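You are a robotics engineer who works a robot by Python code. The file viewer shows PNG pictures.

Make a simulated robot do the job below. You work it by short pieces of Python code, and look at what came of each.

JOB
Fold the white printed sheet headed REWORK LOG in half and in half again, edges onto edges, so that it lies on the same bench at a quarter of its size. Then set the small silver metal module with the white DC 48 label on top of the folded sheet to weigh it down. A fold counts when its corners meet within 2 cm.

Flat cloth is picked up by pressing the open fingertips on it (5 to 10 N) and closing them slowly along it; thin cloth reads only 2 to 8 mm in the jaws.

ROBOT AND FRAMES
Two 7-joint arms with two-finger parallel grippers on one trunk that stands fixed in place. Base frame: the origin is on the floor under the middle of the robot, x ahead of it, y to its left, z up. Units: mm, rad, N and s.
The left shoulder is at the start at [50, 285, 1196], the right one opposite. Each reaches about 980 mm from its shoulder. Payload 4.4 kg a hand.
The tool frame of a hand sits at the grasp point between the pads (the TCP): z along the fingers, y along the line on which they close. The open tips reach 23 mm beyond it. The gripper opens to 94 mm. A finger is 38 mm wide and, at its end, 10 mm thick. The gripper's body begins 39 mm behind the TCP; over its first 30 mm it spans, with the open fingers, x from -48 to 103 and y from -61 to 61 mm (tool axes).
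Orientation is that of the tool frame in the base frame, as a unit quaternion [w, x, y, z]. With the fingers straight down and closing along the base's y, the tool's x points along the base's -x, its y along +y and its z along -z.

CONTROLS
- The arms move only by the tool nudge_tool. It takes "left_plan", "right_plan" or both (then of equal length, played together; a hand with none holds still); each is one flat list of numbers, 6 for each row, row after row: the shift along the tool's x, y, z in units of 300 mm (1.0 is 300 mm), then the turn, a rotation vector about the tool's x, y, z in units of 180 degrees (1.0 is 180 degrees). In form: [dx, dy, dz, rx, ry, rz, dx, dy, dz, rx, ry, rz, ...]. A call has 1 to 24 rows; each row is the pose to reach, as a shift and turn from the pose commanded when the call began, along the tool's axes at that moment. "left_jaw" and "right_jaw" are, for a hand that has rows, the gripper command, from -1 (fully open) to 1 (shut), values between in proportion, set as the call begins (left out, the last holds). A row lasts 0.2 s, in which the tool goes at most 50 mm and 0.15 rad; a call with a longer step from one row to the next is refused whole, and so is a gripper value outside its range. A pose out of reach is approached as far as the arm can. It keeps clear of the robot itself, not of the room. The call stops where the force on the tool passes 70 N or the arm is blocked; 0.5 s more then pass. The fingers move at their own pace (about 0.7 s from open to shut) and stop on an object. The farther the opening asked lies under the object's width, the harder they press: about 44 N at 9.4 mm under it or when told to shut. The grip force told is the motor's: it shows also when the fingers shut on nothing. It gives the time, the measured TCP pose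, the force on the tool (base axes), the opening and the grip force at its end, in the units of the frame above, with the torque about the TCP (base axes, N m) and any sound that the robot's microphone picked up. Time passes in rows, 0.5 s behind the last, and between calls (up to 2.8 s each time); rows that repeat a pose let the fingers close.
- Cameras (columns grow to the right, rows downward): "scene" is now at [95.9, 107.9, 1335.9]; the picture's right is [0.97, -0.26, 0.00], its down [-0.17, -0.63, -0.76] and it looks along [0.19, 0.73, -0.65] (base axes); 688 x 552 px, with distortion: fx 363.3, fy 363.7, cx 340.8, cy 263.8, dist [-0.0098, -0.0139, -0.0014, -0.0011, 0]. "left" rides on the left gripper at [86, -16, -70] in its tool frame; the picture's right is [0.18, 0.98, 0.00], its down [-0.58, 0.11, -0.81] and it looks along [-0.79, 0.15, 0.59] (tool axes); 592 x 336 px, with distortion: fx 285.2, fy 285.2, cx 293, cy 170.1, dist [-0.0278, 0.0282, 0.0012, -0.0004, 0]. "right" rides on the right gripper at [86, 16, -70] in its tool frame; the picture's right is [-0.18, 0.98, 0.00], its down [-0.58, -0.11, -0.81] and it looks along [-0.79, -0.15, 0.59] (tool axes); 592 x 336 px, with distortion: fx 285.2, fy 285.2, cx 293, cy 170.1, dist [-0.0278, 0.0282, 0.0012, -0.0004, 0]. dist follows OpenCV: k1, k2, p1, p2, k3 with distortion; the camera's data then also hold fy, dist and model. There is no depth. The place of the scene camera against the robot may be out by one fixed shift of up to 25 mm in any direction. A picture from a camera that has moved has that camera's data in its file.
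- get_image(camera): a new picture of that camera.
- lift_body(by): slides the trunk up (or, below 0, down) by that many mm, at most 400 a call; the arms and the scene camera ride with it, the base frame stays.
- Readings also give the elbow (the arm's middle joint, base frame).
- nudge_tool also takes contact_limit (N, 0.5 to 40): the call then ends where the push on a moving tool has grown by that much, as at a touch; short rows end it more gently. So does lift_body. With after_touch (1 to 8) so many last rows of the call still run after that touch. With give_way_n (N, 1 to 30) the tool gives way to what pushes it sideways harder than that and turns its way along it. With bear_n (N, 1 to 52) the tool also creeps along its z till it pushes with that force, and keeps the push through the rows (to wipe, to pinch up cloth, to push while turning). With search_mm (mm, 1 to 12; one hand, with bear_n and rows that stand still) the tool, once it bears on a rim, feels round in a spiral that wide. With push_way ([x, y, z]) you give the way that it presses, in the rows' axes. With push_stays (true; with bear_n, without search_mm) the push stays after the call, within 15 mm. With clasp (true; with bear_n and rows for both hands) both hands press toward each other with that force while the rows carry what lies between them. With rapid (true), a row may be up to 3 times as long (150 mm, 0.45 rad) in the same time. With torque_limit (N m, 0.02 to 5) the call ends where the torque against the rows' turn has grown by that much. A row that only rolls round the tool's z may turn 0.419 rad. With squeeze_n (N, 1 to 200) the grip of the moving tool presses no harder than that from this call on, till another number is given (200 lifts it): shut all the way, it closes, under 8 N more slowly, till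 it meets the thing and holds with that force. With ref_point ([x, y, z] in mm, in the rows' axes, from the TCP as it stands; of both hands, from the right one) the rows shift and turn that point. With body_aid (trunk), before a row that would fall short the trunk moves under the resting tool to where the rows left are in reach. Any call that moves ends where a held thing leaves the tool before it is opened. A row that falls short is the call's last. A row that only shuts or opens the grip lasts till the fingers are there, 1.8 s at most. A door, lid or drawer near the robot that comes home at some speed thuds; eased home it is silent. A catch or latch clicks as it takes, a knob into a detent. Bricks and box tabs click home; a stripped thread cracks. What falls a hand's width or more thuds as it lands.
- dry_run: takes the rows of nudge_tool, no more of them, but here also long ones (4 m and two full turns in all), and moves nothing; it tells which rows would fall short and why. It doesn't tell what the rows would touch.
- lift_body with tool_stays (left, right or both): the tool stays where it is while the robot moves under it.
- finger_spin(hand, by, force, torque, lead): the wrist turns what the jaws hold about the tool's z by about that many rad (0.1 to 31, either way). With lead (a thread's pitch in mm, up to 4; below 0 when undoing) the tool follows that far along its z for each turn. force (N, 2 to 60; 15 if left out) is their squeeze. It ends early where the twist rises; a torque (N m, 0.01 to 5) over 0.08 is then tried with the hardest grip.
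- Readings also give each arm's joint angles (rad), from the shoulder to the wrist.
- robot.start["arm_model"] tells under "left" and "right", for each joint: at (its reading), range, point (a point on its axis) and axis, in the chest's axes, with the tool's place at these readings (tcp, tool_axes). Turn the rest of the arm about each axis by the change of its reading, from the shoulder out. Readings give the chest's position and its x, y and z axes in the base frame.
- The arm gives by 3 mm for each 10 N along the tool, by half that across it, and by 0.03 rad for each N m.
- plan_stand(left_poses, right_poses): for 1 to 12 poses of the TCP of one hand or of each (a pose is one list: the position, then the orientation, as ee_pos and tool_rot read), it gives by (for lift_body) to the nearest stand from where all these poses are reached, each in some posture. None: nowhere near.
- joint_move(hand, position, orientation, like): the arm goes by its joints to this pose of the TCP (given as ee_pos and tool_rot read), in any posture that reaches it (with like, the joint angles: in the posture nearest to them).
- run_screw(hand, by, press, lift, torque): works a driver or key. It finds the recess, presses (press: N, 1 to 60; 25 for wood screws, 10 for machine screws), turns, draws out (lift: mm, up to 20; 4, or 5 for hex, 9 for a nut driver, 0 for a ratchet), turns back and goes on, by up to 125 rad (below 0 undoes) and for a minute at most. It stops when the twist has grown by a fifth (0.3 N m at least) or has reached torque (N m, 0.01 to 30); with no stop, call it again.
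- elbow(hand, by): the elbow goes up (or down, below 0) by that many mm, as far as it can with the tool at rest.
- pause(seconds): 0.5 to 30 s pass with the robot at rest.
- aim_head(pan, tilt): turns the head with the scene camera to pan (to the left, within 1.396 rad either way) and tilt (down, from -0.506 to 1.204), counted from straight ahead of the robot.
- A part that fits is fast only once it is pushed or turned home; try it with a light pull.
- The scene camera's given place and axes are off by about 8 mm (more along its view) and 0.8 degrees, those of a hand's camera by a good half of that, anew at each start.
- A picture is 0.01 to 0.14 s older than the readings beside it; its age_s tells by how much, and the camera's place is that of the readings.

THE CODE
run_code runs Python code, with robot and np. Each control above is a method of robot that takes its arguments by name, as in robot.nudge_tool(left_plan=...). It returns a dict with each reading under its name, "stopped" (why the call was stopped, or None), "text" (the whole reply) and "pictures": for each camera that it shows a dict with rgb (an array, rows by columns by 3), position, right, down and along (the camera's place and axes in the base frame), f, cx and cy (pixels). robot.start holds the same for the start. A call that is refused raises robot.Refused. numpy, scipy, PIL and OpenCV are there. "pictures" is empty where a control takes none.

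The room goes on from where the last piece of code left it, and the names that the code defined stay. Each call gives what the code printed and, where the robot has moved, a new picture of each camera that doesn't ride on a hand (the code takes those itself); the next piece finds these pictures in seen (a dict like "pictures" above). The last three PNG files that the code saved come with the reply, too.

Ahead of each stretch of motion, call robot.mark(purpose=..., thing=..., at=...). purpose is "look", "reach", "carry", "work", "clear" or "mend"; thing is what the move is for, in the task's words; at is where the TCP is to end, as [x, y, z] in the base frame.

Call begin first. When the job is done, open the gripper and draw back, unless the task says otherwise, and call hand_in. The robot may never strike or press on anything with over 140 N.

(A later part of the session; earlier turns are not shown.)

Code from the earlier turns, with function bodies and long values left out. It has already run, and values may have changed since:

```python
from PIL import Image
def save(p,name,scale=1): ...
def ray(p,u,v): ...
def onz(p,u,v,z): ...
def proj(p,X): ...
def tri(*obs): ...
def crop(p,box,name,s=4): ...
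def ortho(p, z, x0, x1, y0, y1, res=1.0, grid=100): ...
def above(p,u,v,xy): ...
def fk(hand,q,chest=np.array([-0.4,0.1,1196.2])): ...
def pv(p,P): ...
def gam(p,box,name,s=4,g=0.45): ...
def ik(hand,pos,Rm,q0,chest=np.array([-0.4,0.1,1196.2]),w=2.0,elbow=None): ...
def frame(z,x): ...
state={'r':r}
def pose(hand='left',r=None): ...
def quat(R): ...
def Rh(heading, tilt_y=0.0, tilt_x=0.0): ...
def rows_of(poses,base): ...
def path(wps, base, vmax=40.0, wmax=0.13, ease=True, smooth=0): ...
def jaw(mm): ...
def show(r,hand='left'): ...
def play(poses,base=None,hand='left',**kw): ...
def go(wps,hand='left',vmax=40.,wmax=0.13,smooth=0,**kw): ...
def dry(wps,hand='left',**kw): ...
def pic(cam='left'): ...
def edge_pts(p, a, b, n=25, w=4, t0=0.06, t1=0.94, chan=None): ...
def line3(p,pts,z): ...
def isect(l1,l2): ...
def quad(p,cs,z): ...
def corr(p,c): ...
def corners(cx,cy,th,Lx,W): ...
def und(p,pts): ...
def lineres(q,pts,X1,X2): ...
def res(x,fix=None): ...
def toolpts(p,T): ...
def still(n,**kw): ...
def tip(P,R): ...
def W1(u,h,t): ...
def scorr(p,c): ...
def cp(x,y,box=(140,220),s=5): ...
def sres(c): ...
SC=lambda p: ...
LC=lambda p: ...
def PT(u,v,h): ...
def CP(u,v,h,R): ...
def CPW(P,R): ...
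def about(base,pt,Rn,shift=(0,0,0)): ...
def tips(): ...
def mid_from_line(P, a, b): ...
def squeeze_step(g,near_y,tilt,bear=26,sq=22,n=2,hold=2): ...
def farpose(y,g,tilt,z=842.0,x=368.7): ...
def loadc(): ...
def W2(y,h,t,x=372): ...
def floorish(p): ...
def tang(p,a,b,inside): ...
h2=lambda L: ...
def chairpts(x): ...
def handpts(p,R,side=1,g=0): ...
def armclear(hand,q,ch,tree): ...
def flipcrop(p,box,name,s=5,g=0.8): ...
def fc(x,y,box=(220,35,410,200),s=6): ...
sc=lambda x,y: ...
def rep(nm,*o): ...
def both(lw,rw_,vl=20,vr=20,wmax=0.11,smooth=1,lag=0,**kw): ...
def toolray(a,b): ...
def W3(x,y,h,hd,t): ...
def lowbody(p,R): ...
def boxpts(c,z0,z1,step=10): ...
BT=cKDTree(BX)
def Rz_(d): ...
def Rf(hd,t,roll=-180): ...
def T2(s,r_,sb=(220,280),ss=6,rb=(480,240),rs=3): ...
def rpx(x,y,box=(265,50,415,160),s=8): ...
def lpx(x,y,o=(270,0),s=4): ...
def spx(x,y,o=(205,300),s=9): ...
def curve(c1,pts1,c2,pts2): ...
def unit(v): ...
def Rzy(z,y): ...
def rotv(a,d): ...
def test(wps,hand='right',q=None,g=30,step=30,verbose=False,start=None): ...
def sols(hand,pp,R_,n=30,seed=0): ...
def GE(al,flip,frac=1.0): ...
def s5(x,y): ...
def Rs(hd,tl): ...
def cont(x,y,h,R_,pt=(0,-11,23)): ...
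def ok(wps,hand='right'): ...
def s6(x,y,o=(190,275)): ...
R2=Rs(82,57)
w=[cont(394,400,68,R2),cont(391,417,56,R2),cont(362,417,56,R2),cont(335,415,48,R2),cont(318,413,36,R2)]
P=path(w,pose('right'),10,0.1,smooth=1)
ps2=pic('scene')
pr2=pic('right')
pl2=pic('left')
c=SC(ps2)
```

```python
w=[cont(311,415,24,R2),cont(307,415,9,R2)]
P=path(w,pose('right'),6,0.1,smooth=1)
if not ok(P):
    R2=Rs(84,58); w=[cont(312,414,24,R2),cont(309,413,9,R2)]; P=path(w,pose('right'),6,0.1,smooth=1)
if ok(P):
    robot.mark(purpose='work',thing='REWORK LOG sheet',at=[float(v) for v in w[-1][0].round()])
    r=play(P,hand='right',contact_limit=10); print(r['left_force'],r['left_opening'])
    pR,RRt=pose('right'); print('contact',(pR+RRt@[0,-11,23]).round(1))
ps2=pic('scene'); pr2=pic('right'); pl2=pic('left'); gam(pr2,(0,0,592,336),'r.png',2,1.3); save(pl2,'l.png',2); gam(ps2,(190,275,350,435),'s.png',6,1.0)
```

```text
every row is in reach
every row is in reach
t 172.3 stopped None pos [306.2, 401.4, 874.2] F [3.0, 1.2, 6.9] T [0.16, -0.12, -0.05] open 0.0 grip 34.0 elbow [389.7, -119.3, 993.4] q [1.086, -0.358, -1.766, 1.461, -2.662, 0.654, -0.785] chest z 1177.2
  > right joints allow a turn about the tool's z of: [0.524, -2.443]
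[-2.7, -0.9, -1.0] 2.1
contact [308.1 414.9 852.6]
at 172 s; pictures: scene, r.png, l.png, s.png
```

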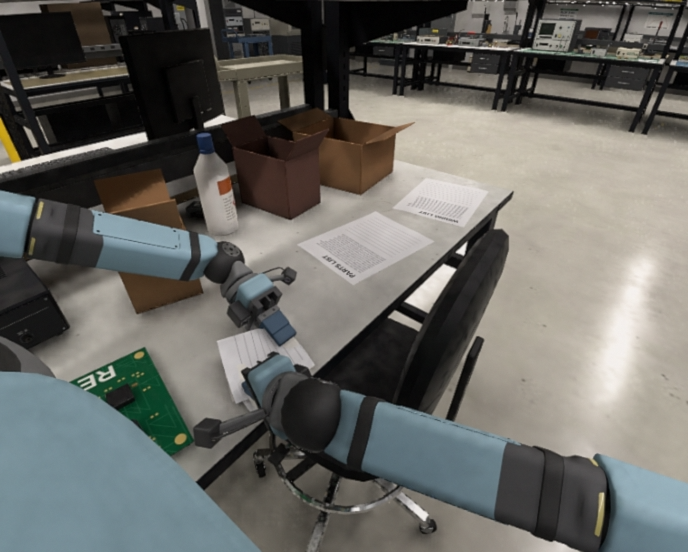

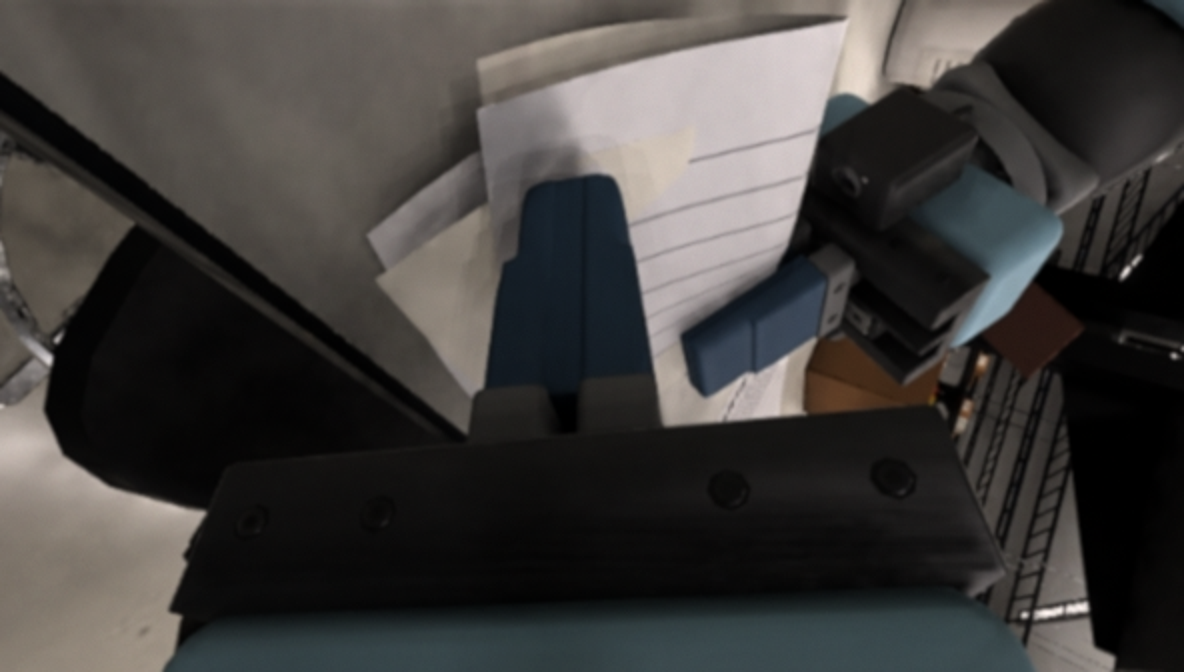

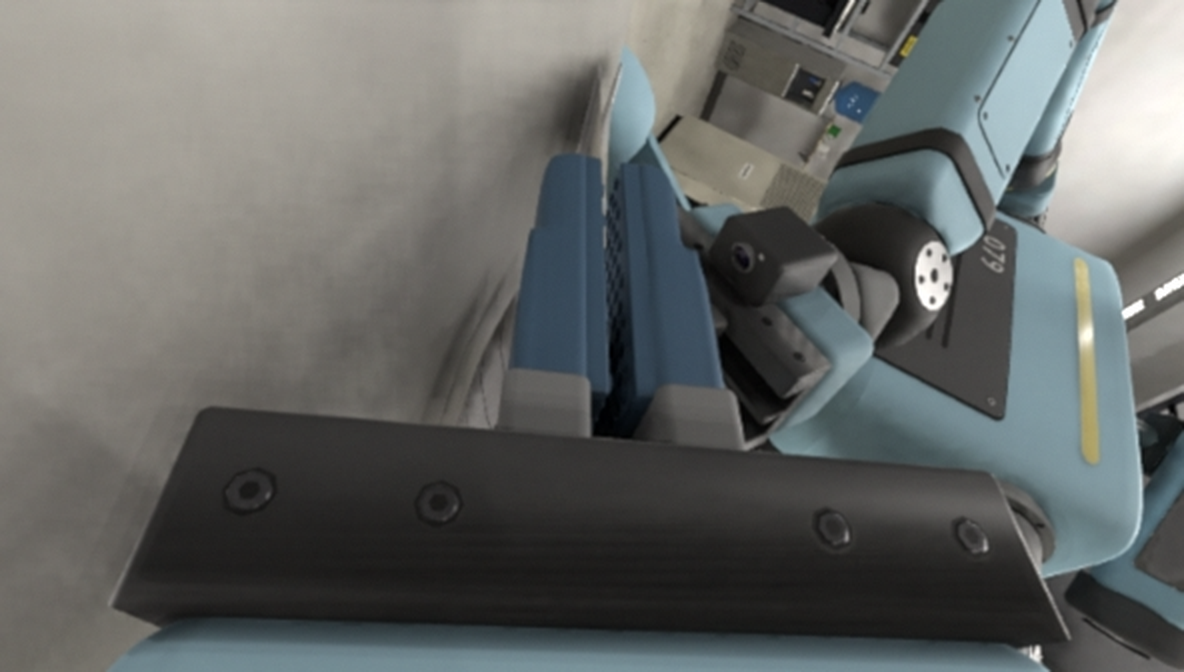

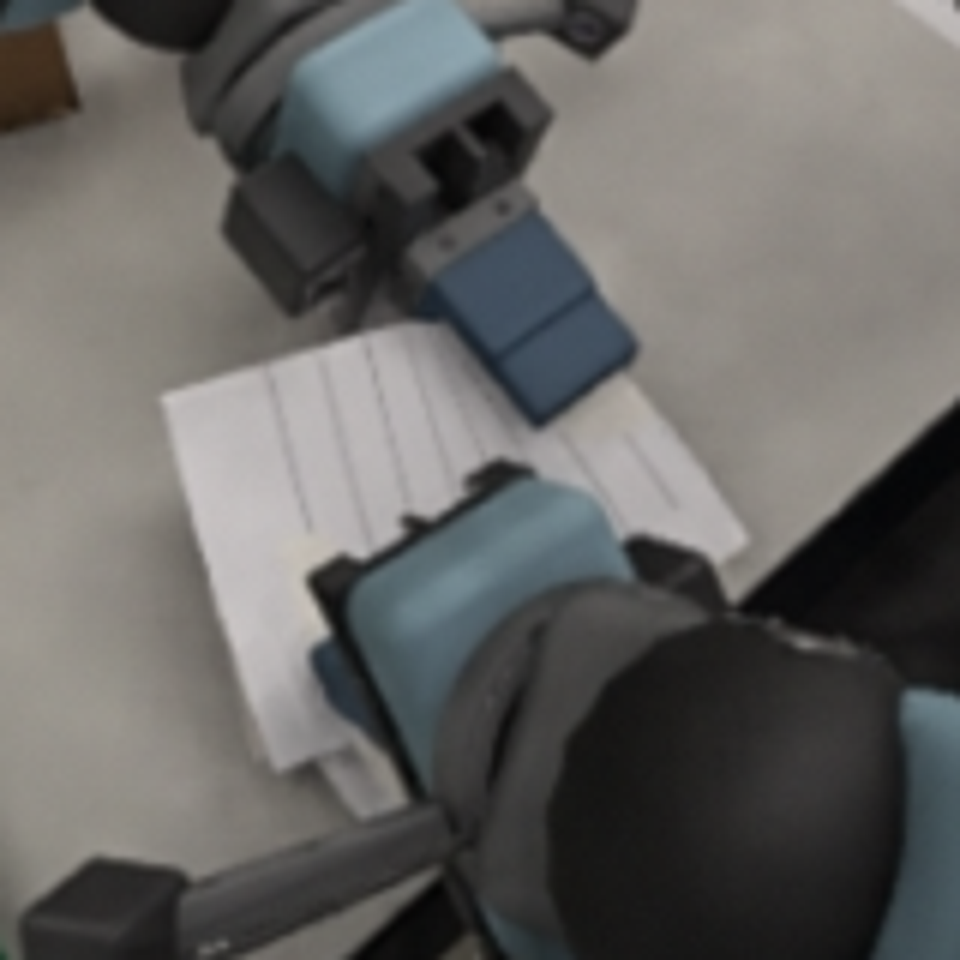

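```python
c=SC(ps2)
A_=tri((c,*s6(278,772)),(pr2,238.7,54.5)); print('A',A_)
RE=tri((c,*s6(163,400)),(pr2,423.5,8)); print('ridge end',RE)
HE=tri((c,*s6(748,542)),(LC(pl2),310.5,22.5)); print('hinge end',HE)
print('edges',np.linalg.norm(A_[0]-RE[0]),np.linalg.norm(A_[0]-HE[0]))
for z in (842,848,855,862): print(z,"A'",onz(pr2,238.7,29.5,z).round(),"B'",onz(pr2,183,117.5,z).round(),"B",onz(pr2,188,139.5,z).round(),"B' edge",onz(pr2,238,76,z).round(),'B free',onz(pr2,236,198,z).round(),'B open',onz(pr2,243,102,z).round())
im=ortho(pr2,850,240,440,350,530,0.2,20); Image.fromarray(im).save('r.png')
im=ortho(c,850,240,440,350,530,0.2,20); Image.fromarray(im).save('s.png')
```

```text
A (array([269.39, 412.94, 855.79]), [array([0.2, 0.3]), array([ 1.4, -1. ])])
ridge end (array([310.19, 506.42, 888.95]), [array([1.4, 0. ]), array([ 2.4, -4.6])])
hinge end (array([403.98, 380.91, 843.05]), [array([ 1.2, -0.5]), array([-2.3,  3.7])])
edges 107.24980096030046 138.92867098117446
842 A' [273. 428. 842.] B' [279. 388. 842.] B [287. 384. 842.] B' edge [287. 417. 842.] B free [334. 380. 842.] B open [298. 413. 842.]
848 A' [269. 423. 848.] B' [274. 386. 848.] B [281. 382. 848.] B' edge [281. 413. 848.] B free [325. 379. 848.] B open [292. 409. 848.]
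855 A' [264. 417. 855.] B' [269. 384. 855.] B [275. 381. 855.] B' edge [275. 408. 855.] B free [315. 377. 855.] B open [284. 405. 855.]
862 A' [259. 412. 862.] B' [263. 382. 862.] B [269. 379. 862.] B' edge [269. 404. 862.] B free [304. 376. 862.] B open [277. 400. 862.]
at 172 s; pictures: r.png, s.png
```

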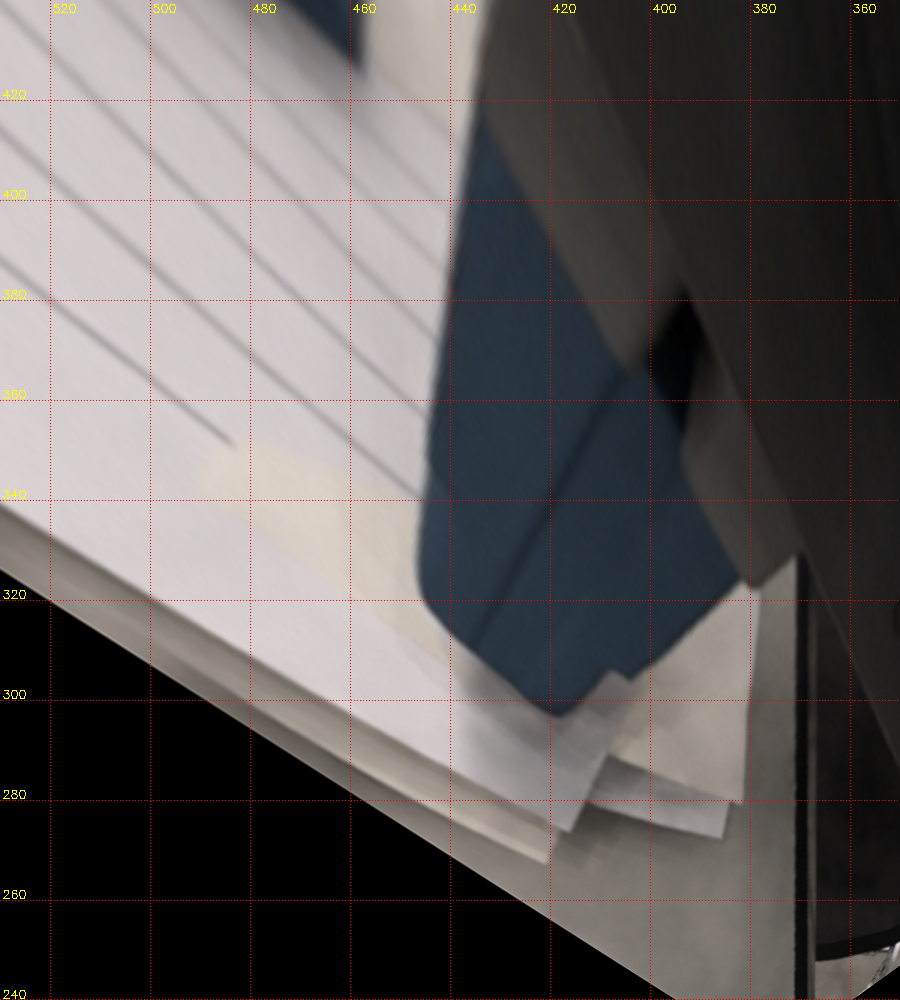

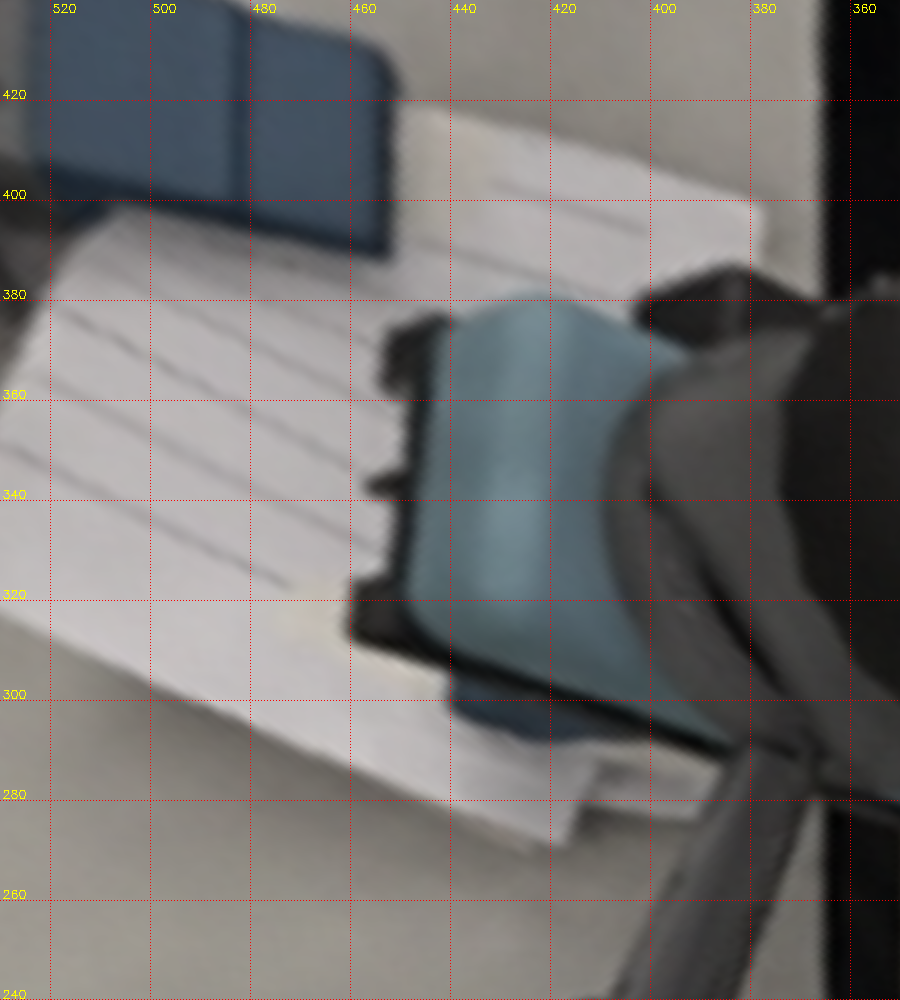

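```python
sel=None
for hd,tl,x in ((84,55,291),(84,52,291),(86,52,293),(82,50,293)):
    R3=Rs(hd,tl); w=[cont(305,411,21,R2),cont(x+2,394,20,R3),cont(x,391,13,R3)]
    P=path(w,pose('right'),7,0.1,smooth=1)
    if ok(P+[cont(x,391,-6,R3)]): sel=(hd,tl,x); break
print(sel)
if sel:
    robot.mark(purpose='work',thing='REWORK LOG sheet',at=[float(v) for v in cont(x,391,2,R3)[0].round()])
    r=play(P,hand='right'); print(r['left_force'],r['left_opening'])
    pR,RRt=pose('right'); print('contact',(pR+RRt@[0,-11,23]).round(1))
ps2=pic('scene'); pr2=pic('right'); pl2=pic('left'); gam(pr2,(0,0,592,336),'r.png',2,1.1); save(pl2,'l.png',2); gam(ps2,(190,275,350,435),'s.png',6,1.0)
```

```text
every row is in reach
(84, 55, 291)
t 173.9 stopped None pos [289.6, 378.3, 873.8] F [-0.3, 0.8, 0.2] T [0.02, 0.01, 0.05] open 0.0 grip 33.9 elbow [404.0, -131.8, 1004.2] q [1.129, -0.328, -1.792, 1.546, -2.601, 0.691, -0.792] chest z 1176.9
  > right joints allow a turn about the tool's z of: [0.873, -2.618]
[0.3, 0.2, 0.1] 2.0
contact [290.8 390.7 851.5]
at 174 s; pictures: scene, r.png, l.png, s.png
```

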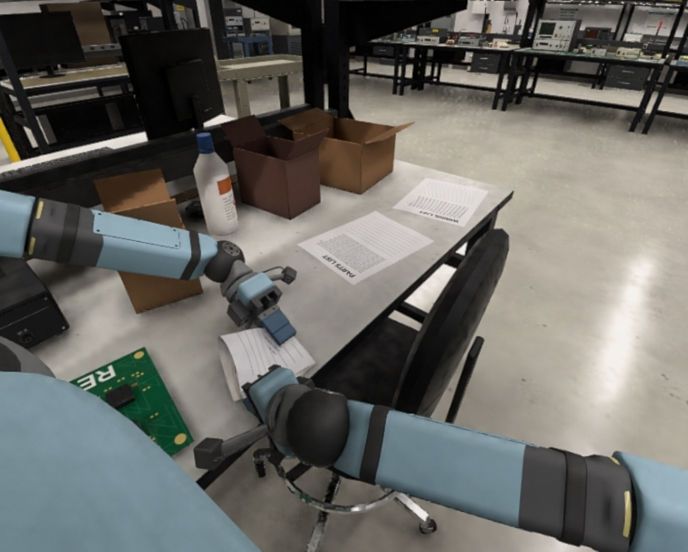

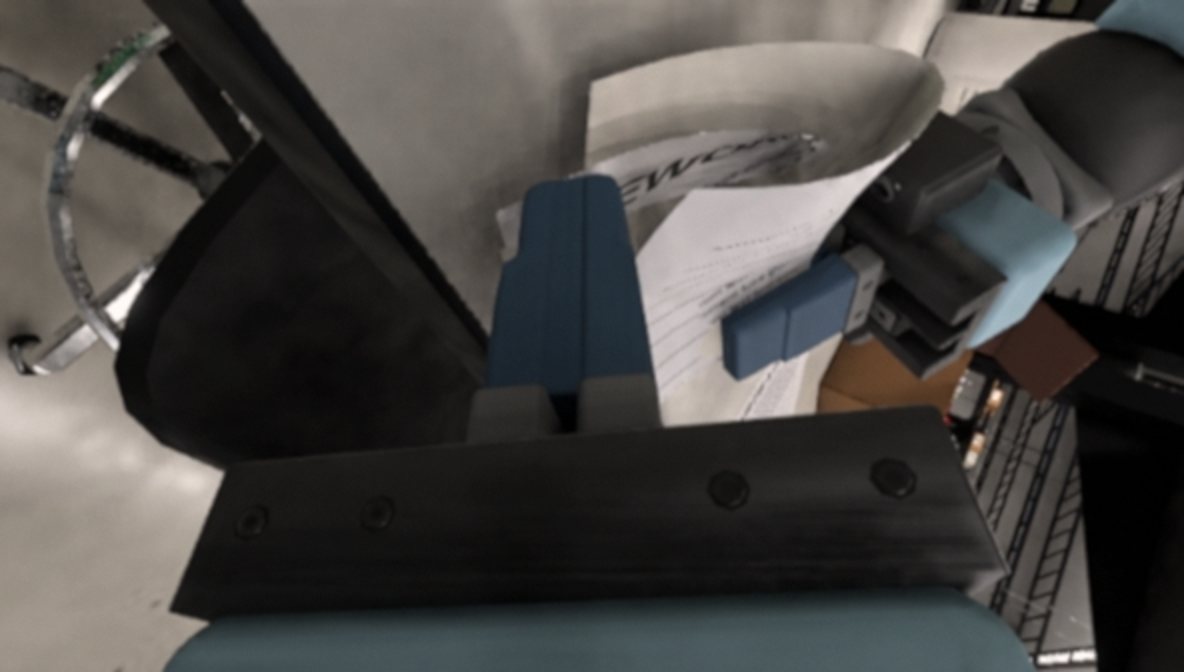

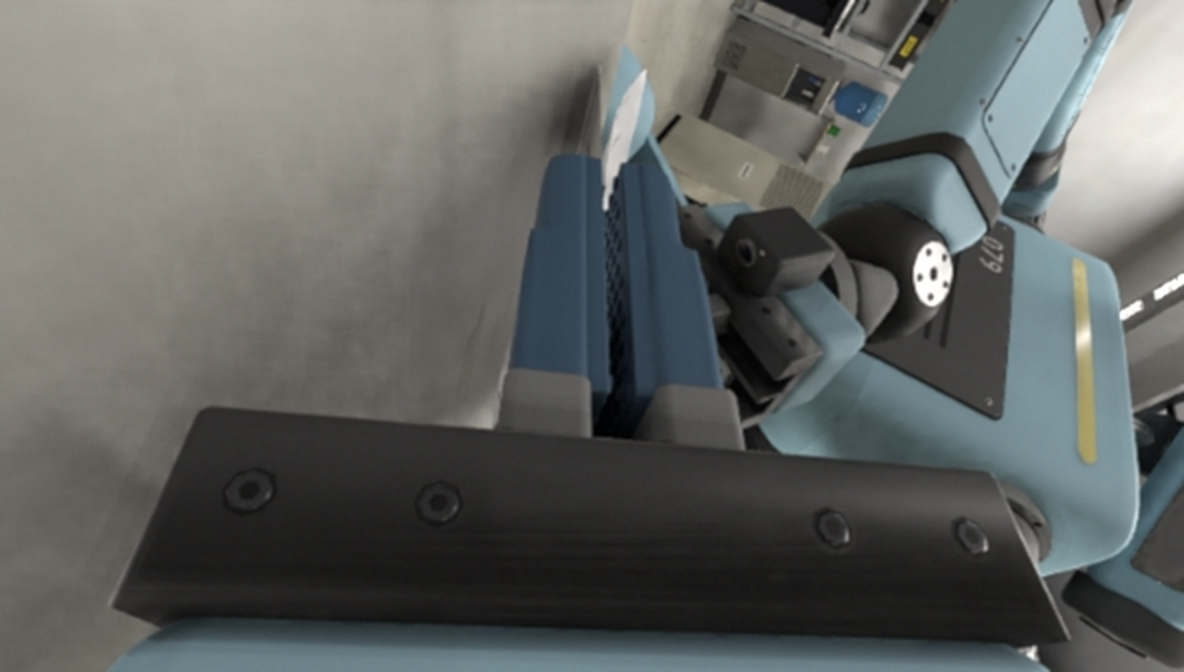

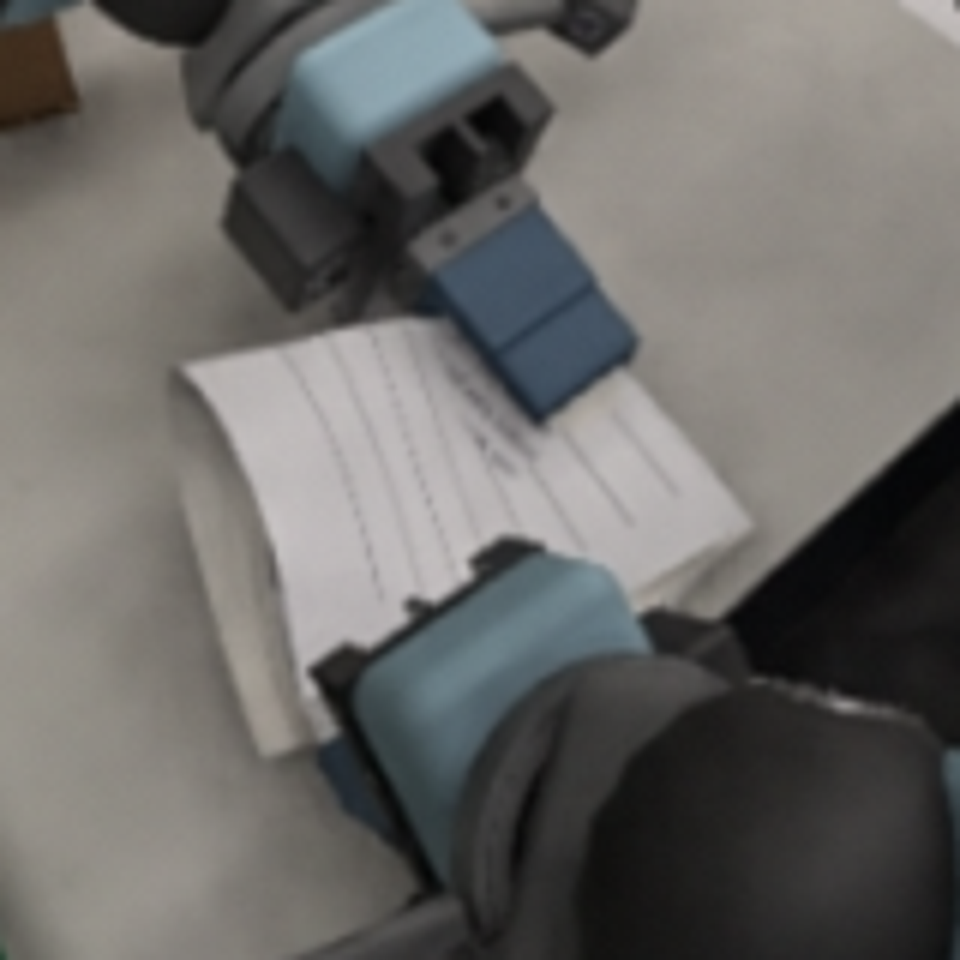

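```python
pR,RRt=pose('right'); dn=[float(v) for v in RRt.T@np.array([0,0,-1.])]
robot.mark(purpose='work',thing='REWORK LOG sheet',at=[float(v) for v in (pR+[0,0,-11]).round()])
P=[(pR+[0,0,-4],RRt),(pR+[0,0,-7],RRt)]+[(pR+[0,0,-8],RRt)]*3
r=play(P,hand='right',bear_n=14,push_way=dn,push_stays=True); print(r['left_force'],r['left_opening'])
pR,RRt=pose('right'); print('contact',(pR+RRt@[0,-11,23]).round(1))
ps2=pic('scene'); pr2=pic('right'); pl2=pic('left'); gam(pr2,(0,0,592,336),'r.png',2,1.1); gam(ps2,(190,275,350,435),'s.png',6,1.0)
def yawL(d,P0=(410,440)):
    p,R=pose('left'); M=rotv([0,0,1],d); c=np.array([*P0,0.]); return (c+M@(p-c),M@R)
ok([yawL(8),yawL(16),yawL(22)],'left')
```

```text
t 175.1 stopped None pos [290.8, 379.0, 863.0] F [1.1, 2.7, 15.5] T [0.29, -0.04, -0.04] open 0.0 grip 34.0 elbow [396.6, -134.1, 996.3] q [1.103, -0.323, -1.799, 1.534, -2.634, 0.67, -0.791] chest z 1177.4
  > right joints allow a turn about the tool's z of: [0.873, -2.618]
[0.0, -1.0, 0.0] 1.9
contact [292.1 391.7 840.9]
every row is in reach
at 175 s; pictures: scene, r.png, s.png
```

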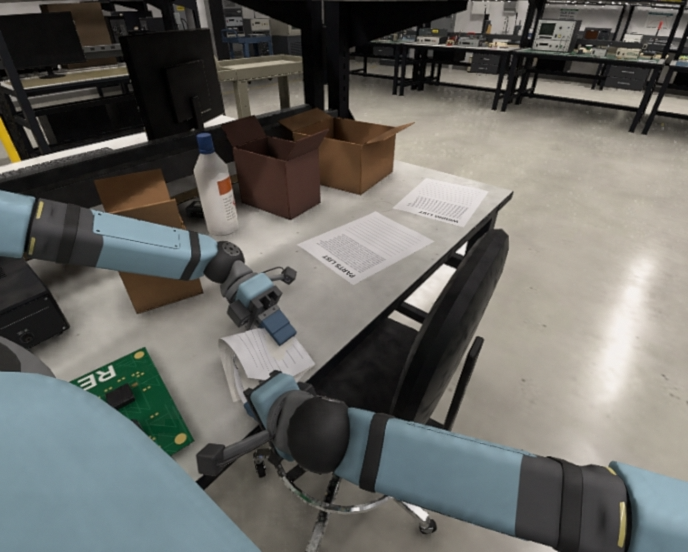

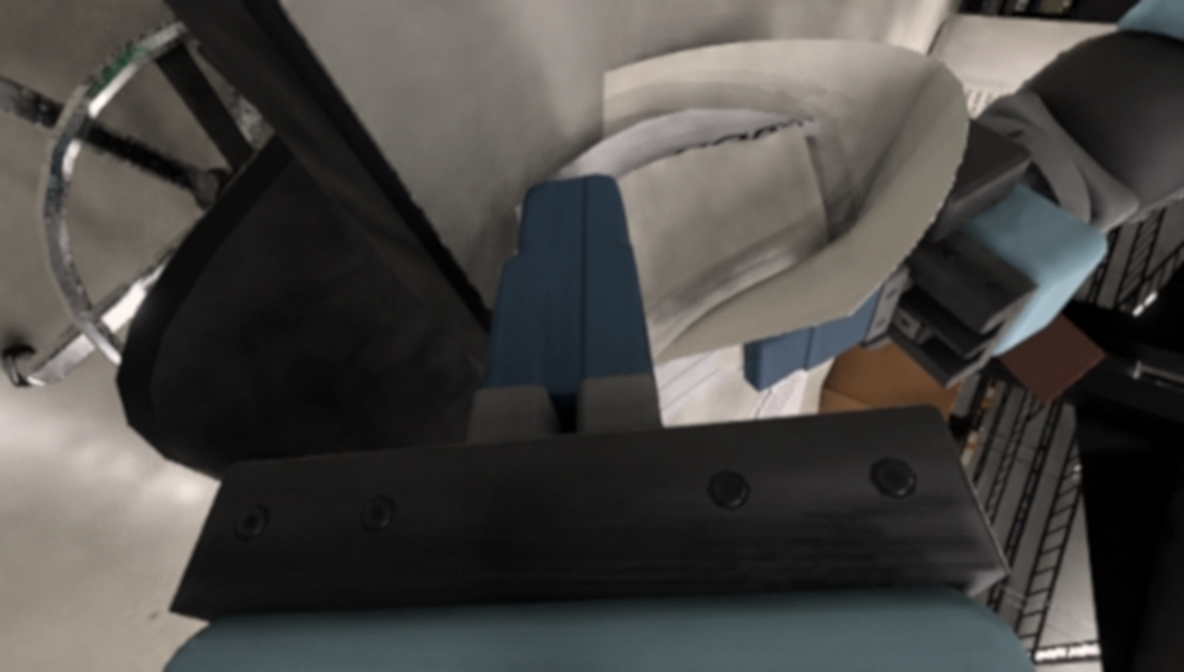

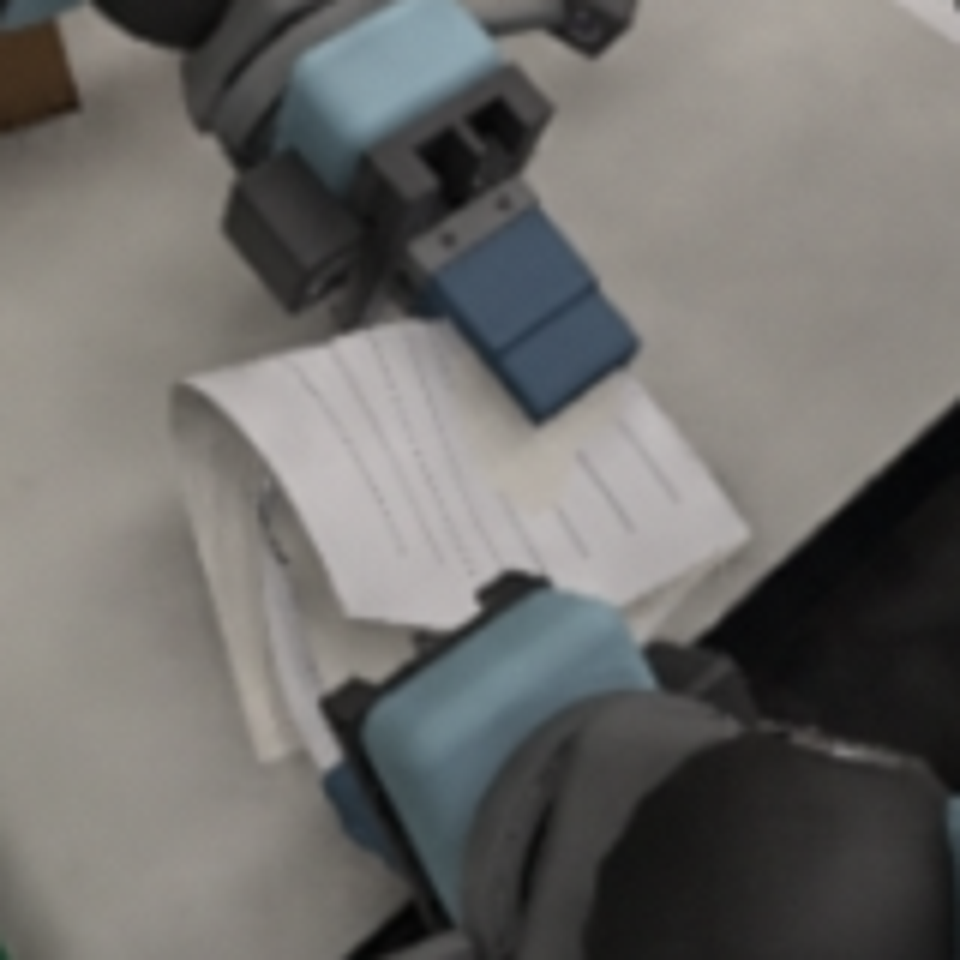

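```python
print("A' before",onz(pr2,302,36,850).round())
P=[yawL(d) for d in (1,2.5,4,6,8,10,11.3,12)]
robot.mark(purpose='work',thing='REWORK LOG sheet',at=[float(v) for v in P[-1][0].round()])
r=play(P,hand='left',contact_limit=14); print('R',r['right_ee_pos'],r['right_force'],r['right_torque'])
ps2=pic('scene'); pr2=pic('right'); pl2=pic('left'); gam(pr2,(0,0,592,336),'r.png',2,1.1); save(pl2,'l.png',2); gam(ps2,(190,275,350,435),'s.png',6,1.0)
```

```text
A' before [265. 416. 850.]
t 177.5 stopped None pos [392.5, 458.6, 878.3] F [-2.1, 5.8, 4.0] T [-0.09, 0.27, -0.62] open 2.5 grip 44.2 elbow [54.1, 706.2, 1174.8] q [0.766, 1.614, -1.374, 1.932, 2.724, -0.878, 2.801] chest z 1177.4
  > left joints allow a turn about the tool's z of: [5.76, -0.175]
R [290.6, 376.8, 863.0] [-0.2, -3.3, 12.6] [0.1, -0.16, -0.13]
at 178 s; pictures: scene, r.png, l.png, s.png
```

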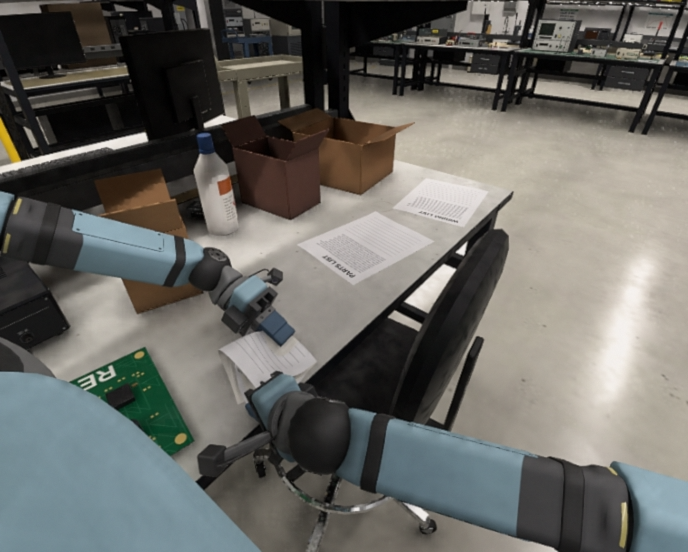

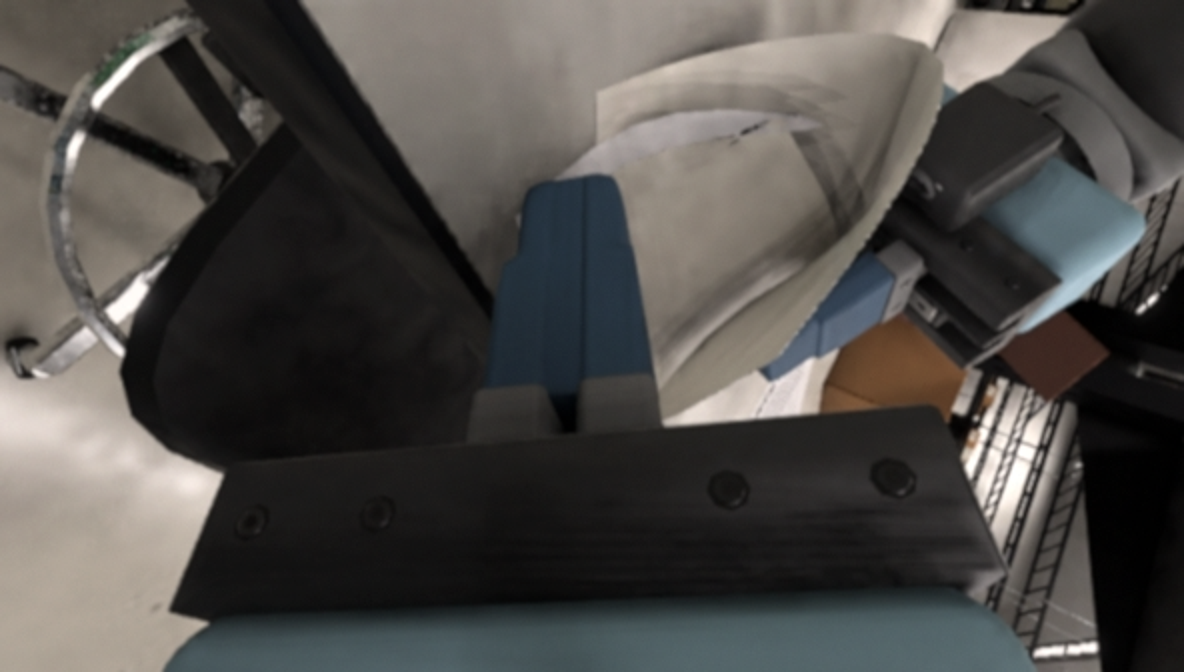

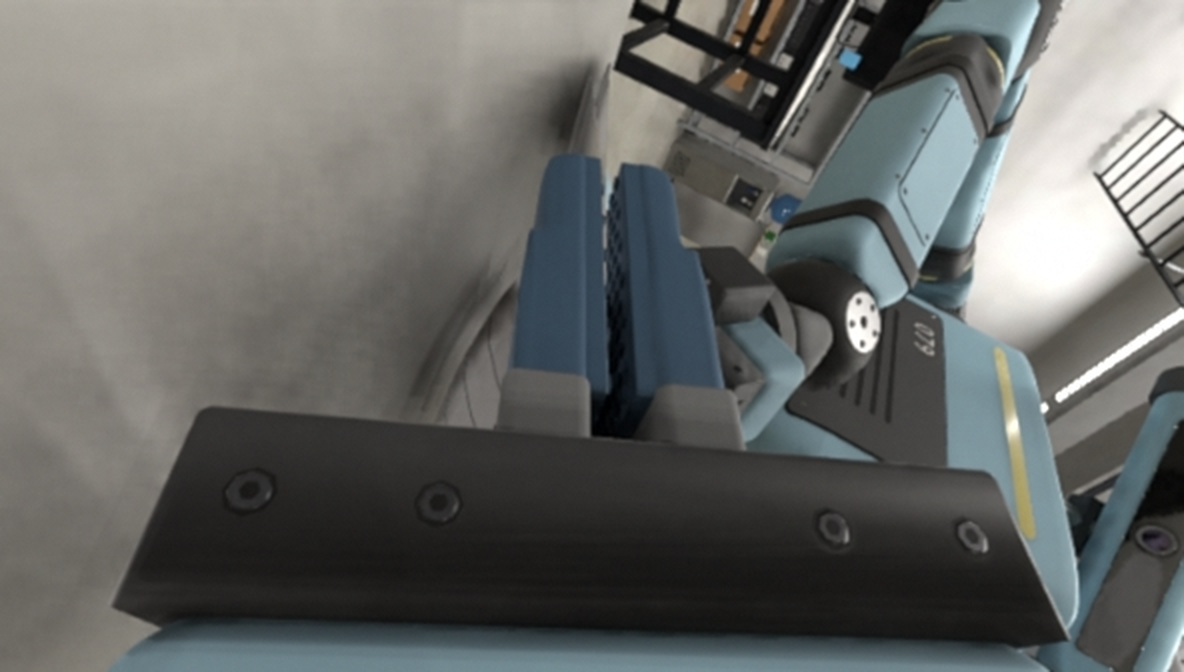

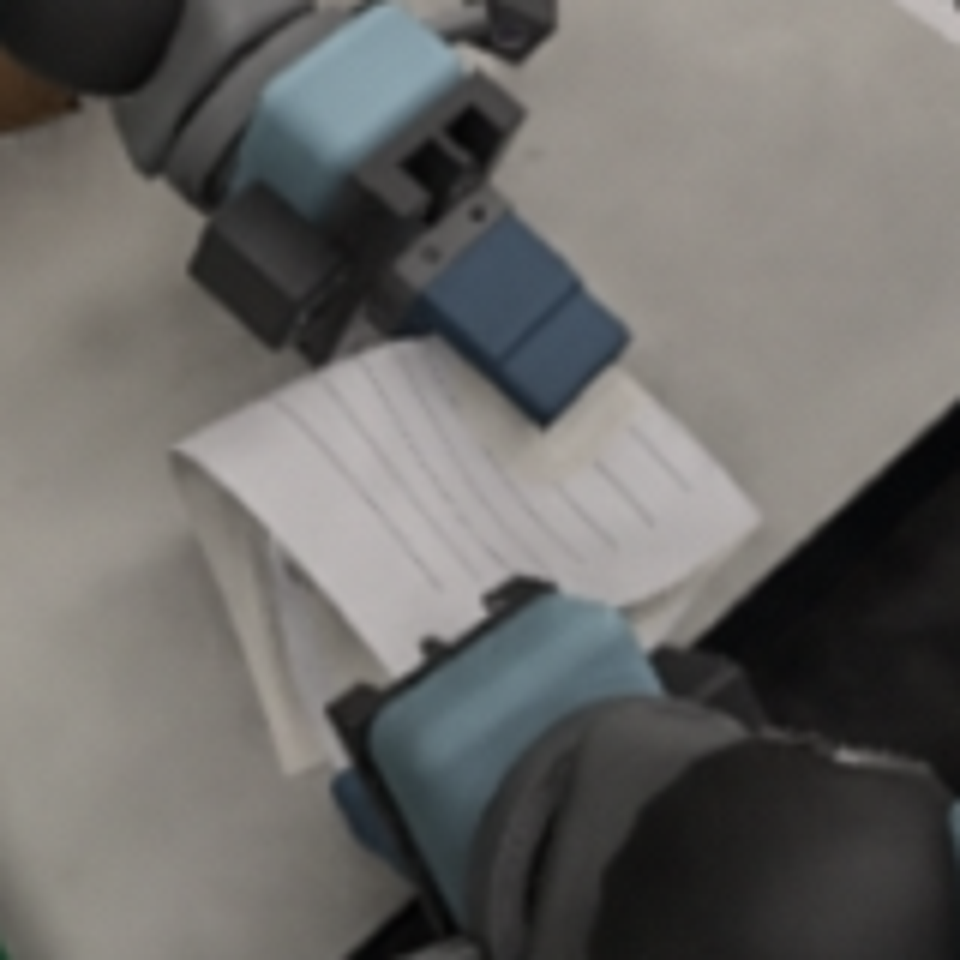

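```python
c=SC(ps2)
print('A ridge end',tri((c,*s6(172,452)),(pr2,465,26)))
print("A' corner",tri((c,*s6(290,778)),(pr2,298,45.5)))
print('B ridge end',tri((c,*s6(275,530)),(pr2,400,61)))
print('hinge end',tri((c,*s6(762,518)),(LC(pl2),305,32)))
for z in (850,860,870,880): print(z,'B ridge end',onz(pr2,405,62,z).round(),'B ridge',onz(pr2,415,110,z).round())
gam(pr2,(240,0,490,220),'r.png',5,1.6); gam(ps2,(205,320,325,415),'s.png',10,1.6)
```

```text
A ridge end (array([299.1 , 484.66, 893.51]), [array([ 1.5, -0. ]), array([ 3. , -4.9])])
A' corner (array([274.75, 419.23, 840.68]), [array([0.5, 0.2]), array([ 1.1, -1.5])])
B ridge end (array([309.09, 462.15, 870.56]), [array([0.9, 0.1]), array([ 1.7, -2.5])])
hinge end (array([410.29, 384.66, 842.84]), [array([-0.,  0.]), array([ 0.1, -0.1])])
850 B ridge end [370. 529. 850.] B ridge [486. 584. 850.]
860 B ridge end [344. 499. 860.] B ridge [442. 546. 860.]
870 B ridge end [318. 470. 870.] B ridge [398. 508. 870.]
880 B ridge end [291. 440. 880.] B ridge [354. 469. 880.]
at 178 s; pictures: r.png, s.png
```

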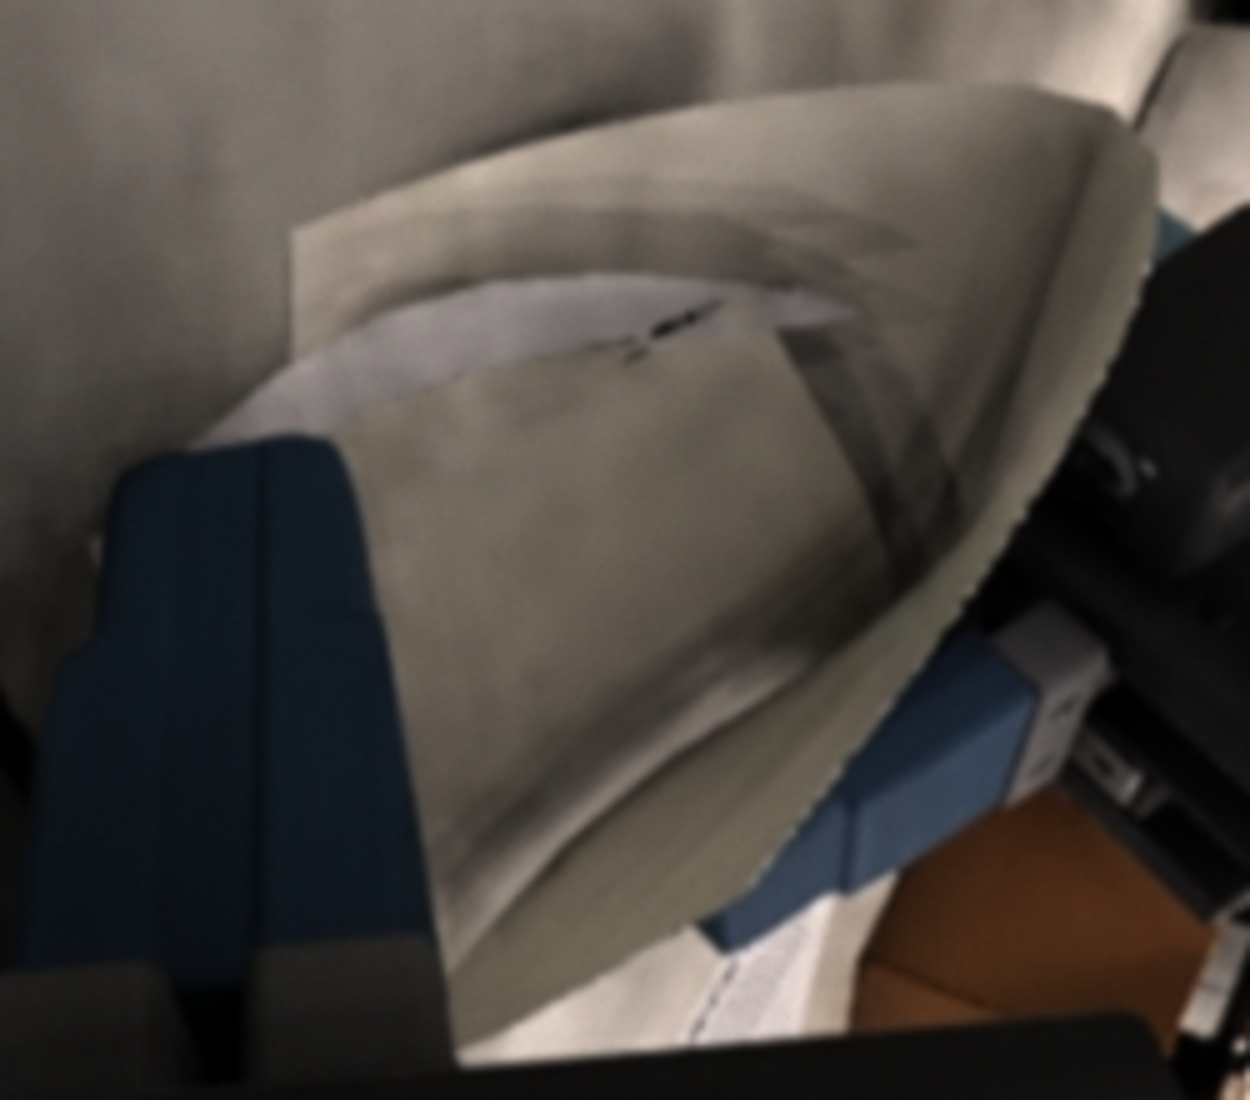

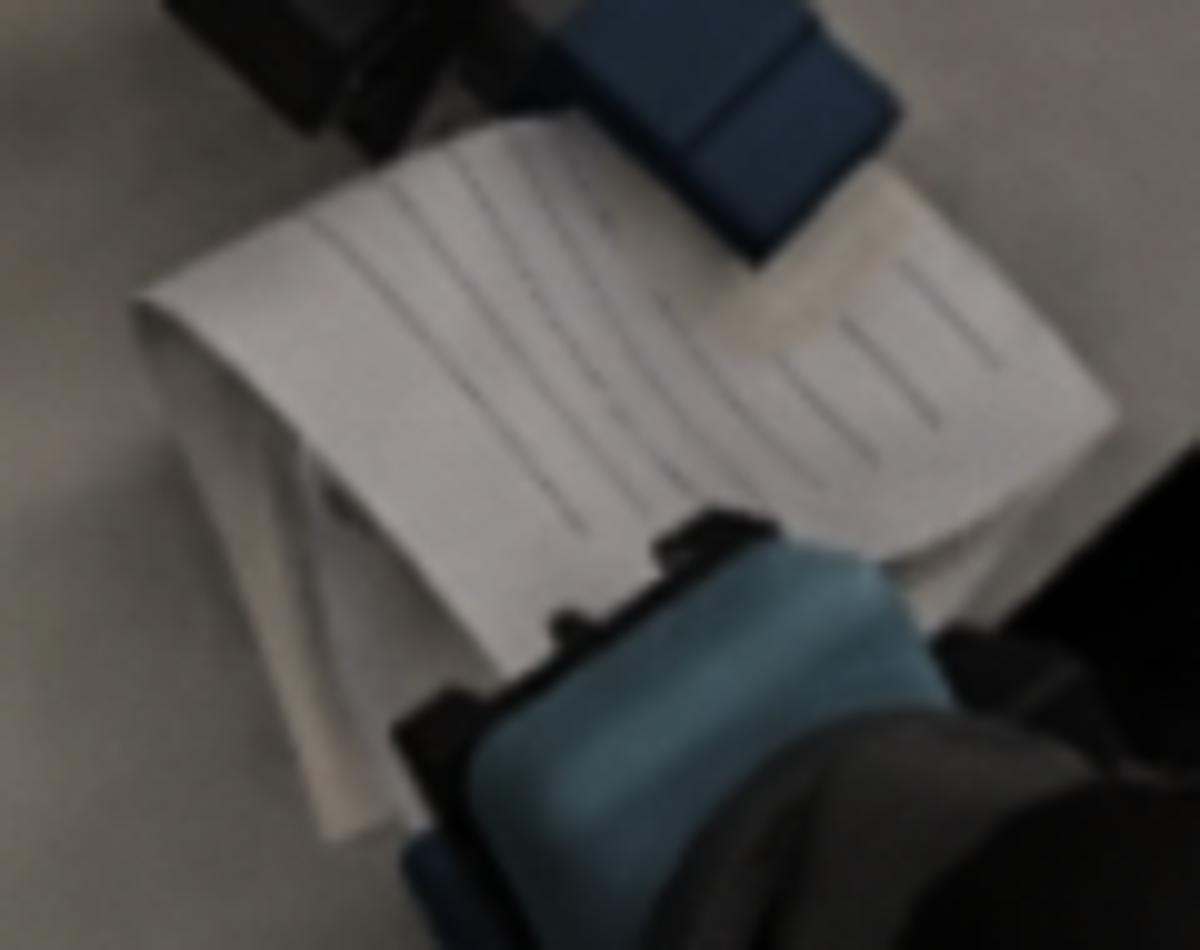

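```python
pL,RL=pose('left'); ch=np.array(state['r']['chest position'])
wl=[(pL-22*RL[:,2]+[0,0,2],Rf(12,60)),(pL-44*RL[:,2]+[0,0,6],Rf(10,52)),(np.array([378,512,925.]),Rf(0,28)),(np.array([360,512,945.]),Rf(-12,0))]
P=[pose('left')]*2+path(wl,pose('left'),16,0.12,smooth=1); print(len(P)); ok(P,'left')
q=np.array(state['r']['left_joint angles'])
for pp,RR_ in P[2::2]:
    q,e=ik('left',pp,RR_,q,ch); print(pp.round(),round(e,1),q.round(2),armclear('left',q,ch,BT))
```

```text
15
every row is in reach
[391. 466. 883.] 0.0 [ 0.77  1.63 -1.37  1.93  2.73 -0.88  2.8 ] (49, 109)
[388. 488. 899.] 0.0 [ 0.77  1.69 -1.33  1.95  2.63 -0.89  2.89] (37, 87)
[384. 502. 912.] 0.1 [ 0.28  1.77 -0.83  1.98  2.48 -0.88  2.98] (41, 81)
[379. 509. 922.] 0.0 [-0.12  1.95 -0.51  2.03  2.44 -0.79  2.98] (58, 84)
[373. 512. 931.] 0.0 [-0.28  2.16 -0.44  2.11  2.4  -0.64  2.98] (89, 94)
[365. 512. 939.] 0.0 [-0.4   2.42 -0.44  2.19  2.39 -0.44  2.98] (126, 112)
[360. 512. 945.] 10.6 [-0.44  2.55 -0.47  2.23  2.36 -0.34  2.98] (141, 118)
at 178 s; pictures: scene
```

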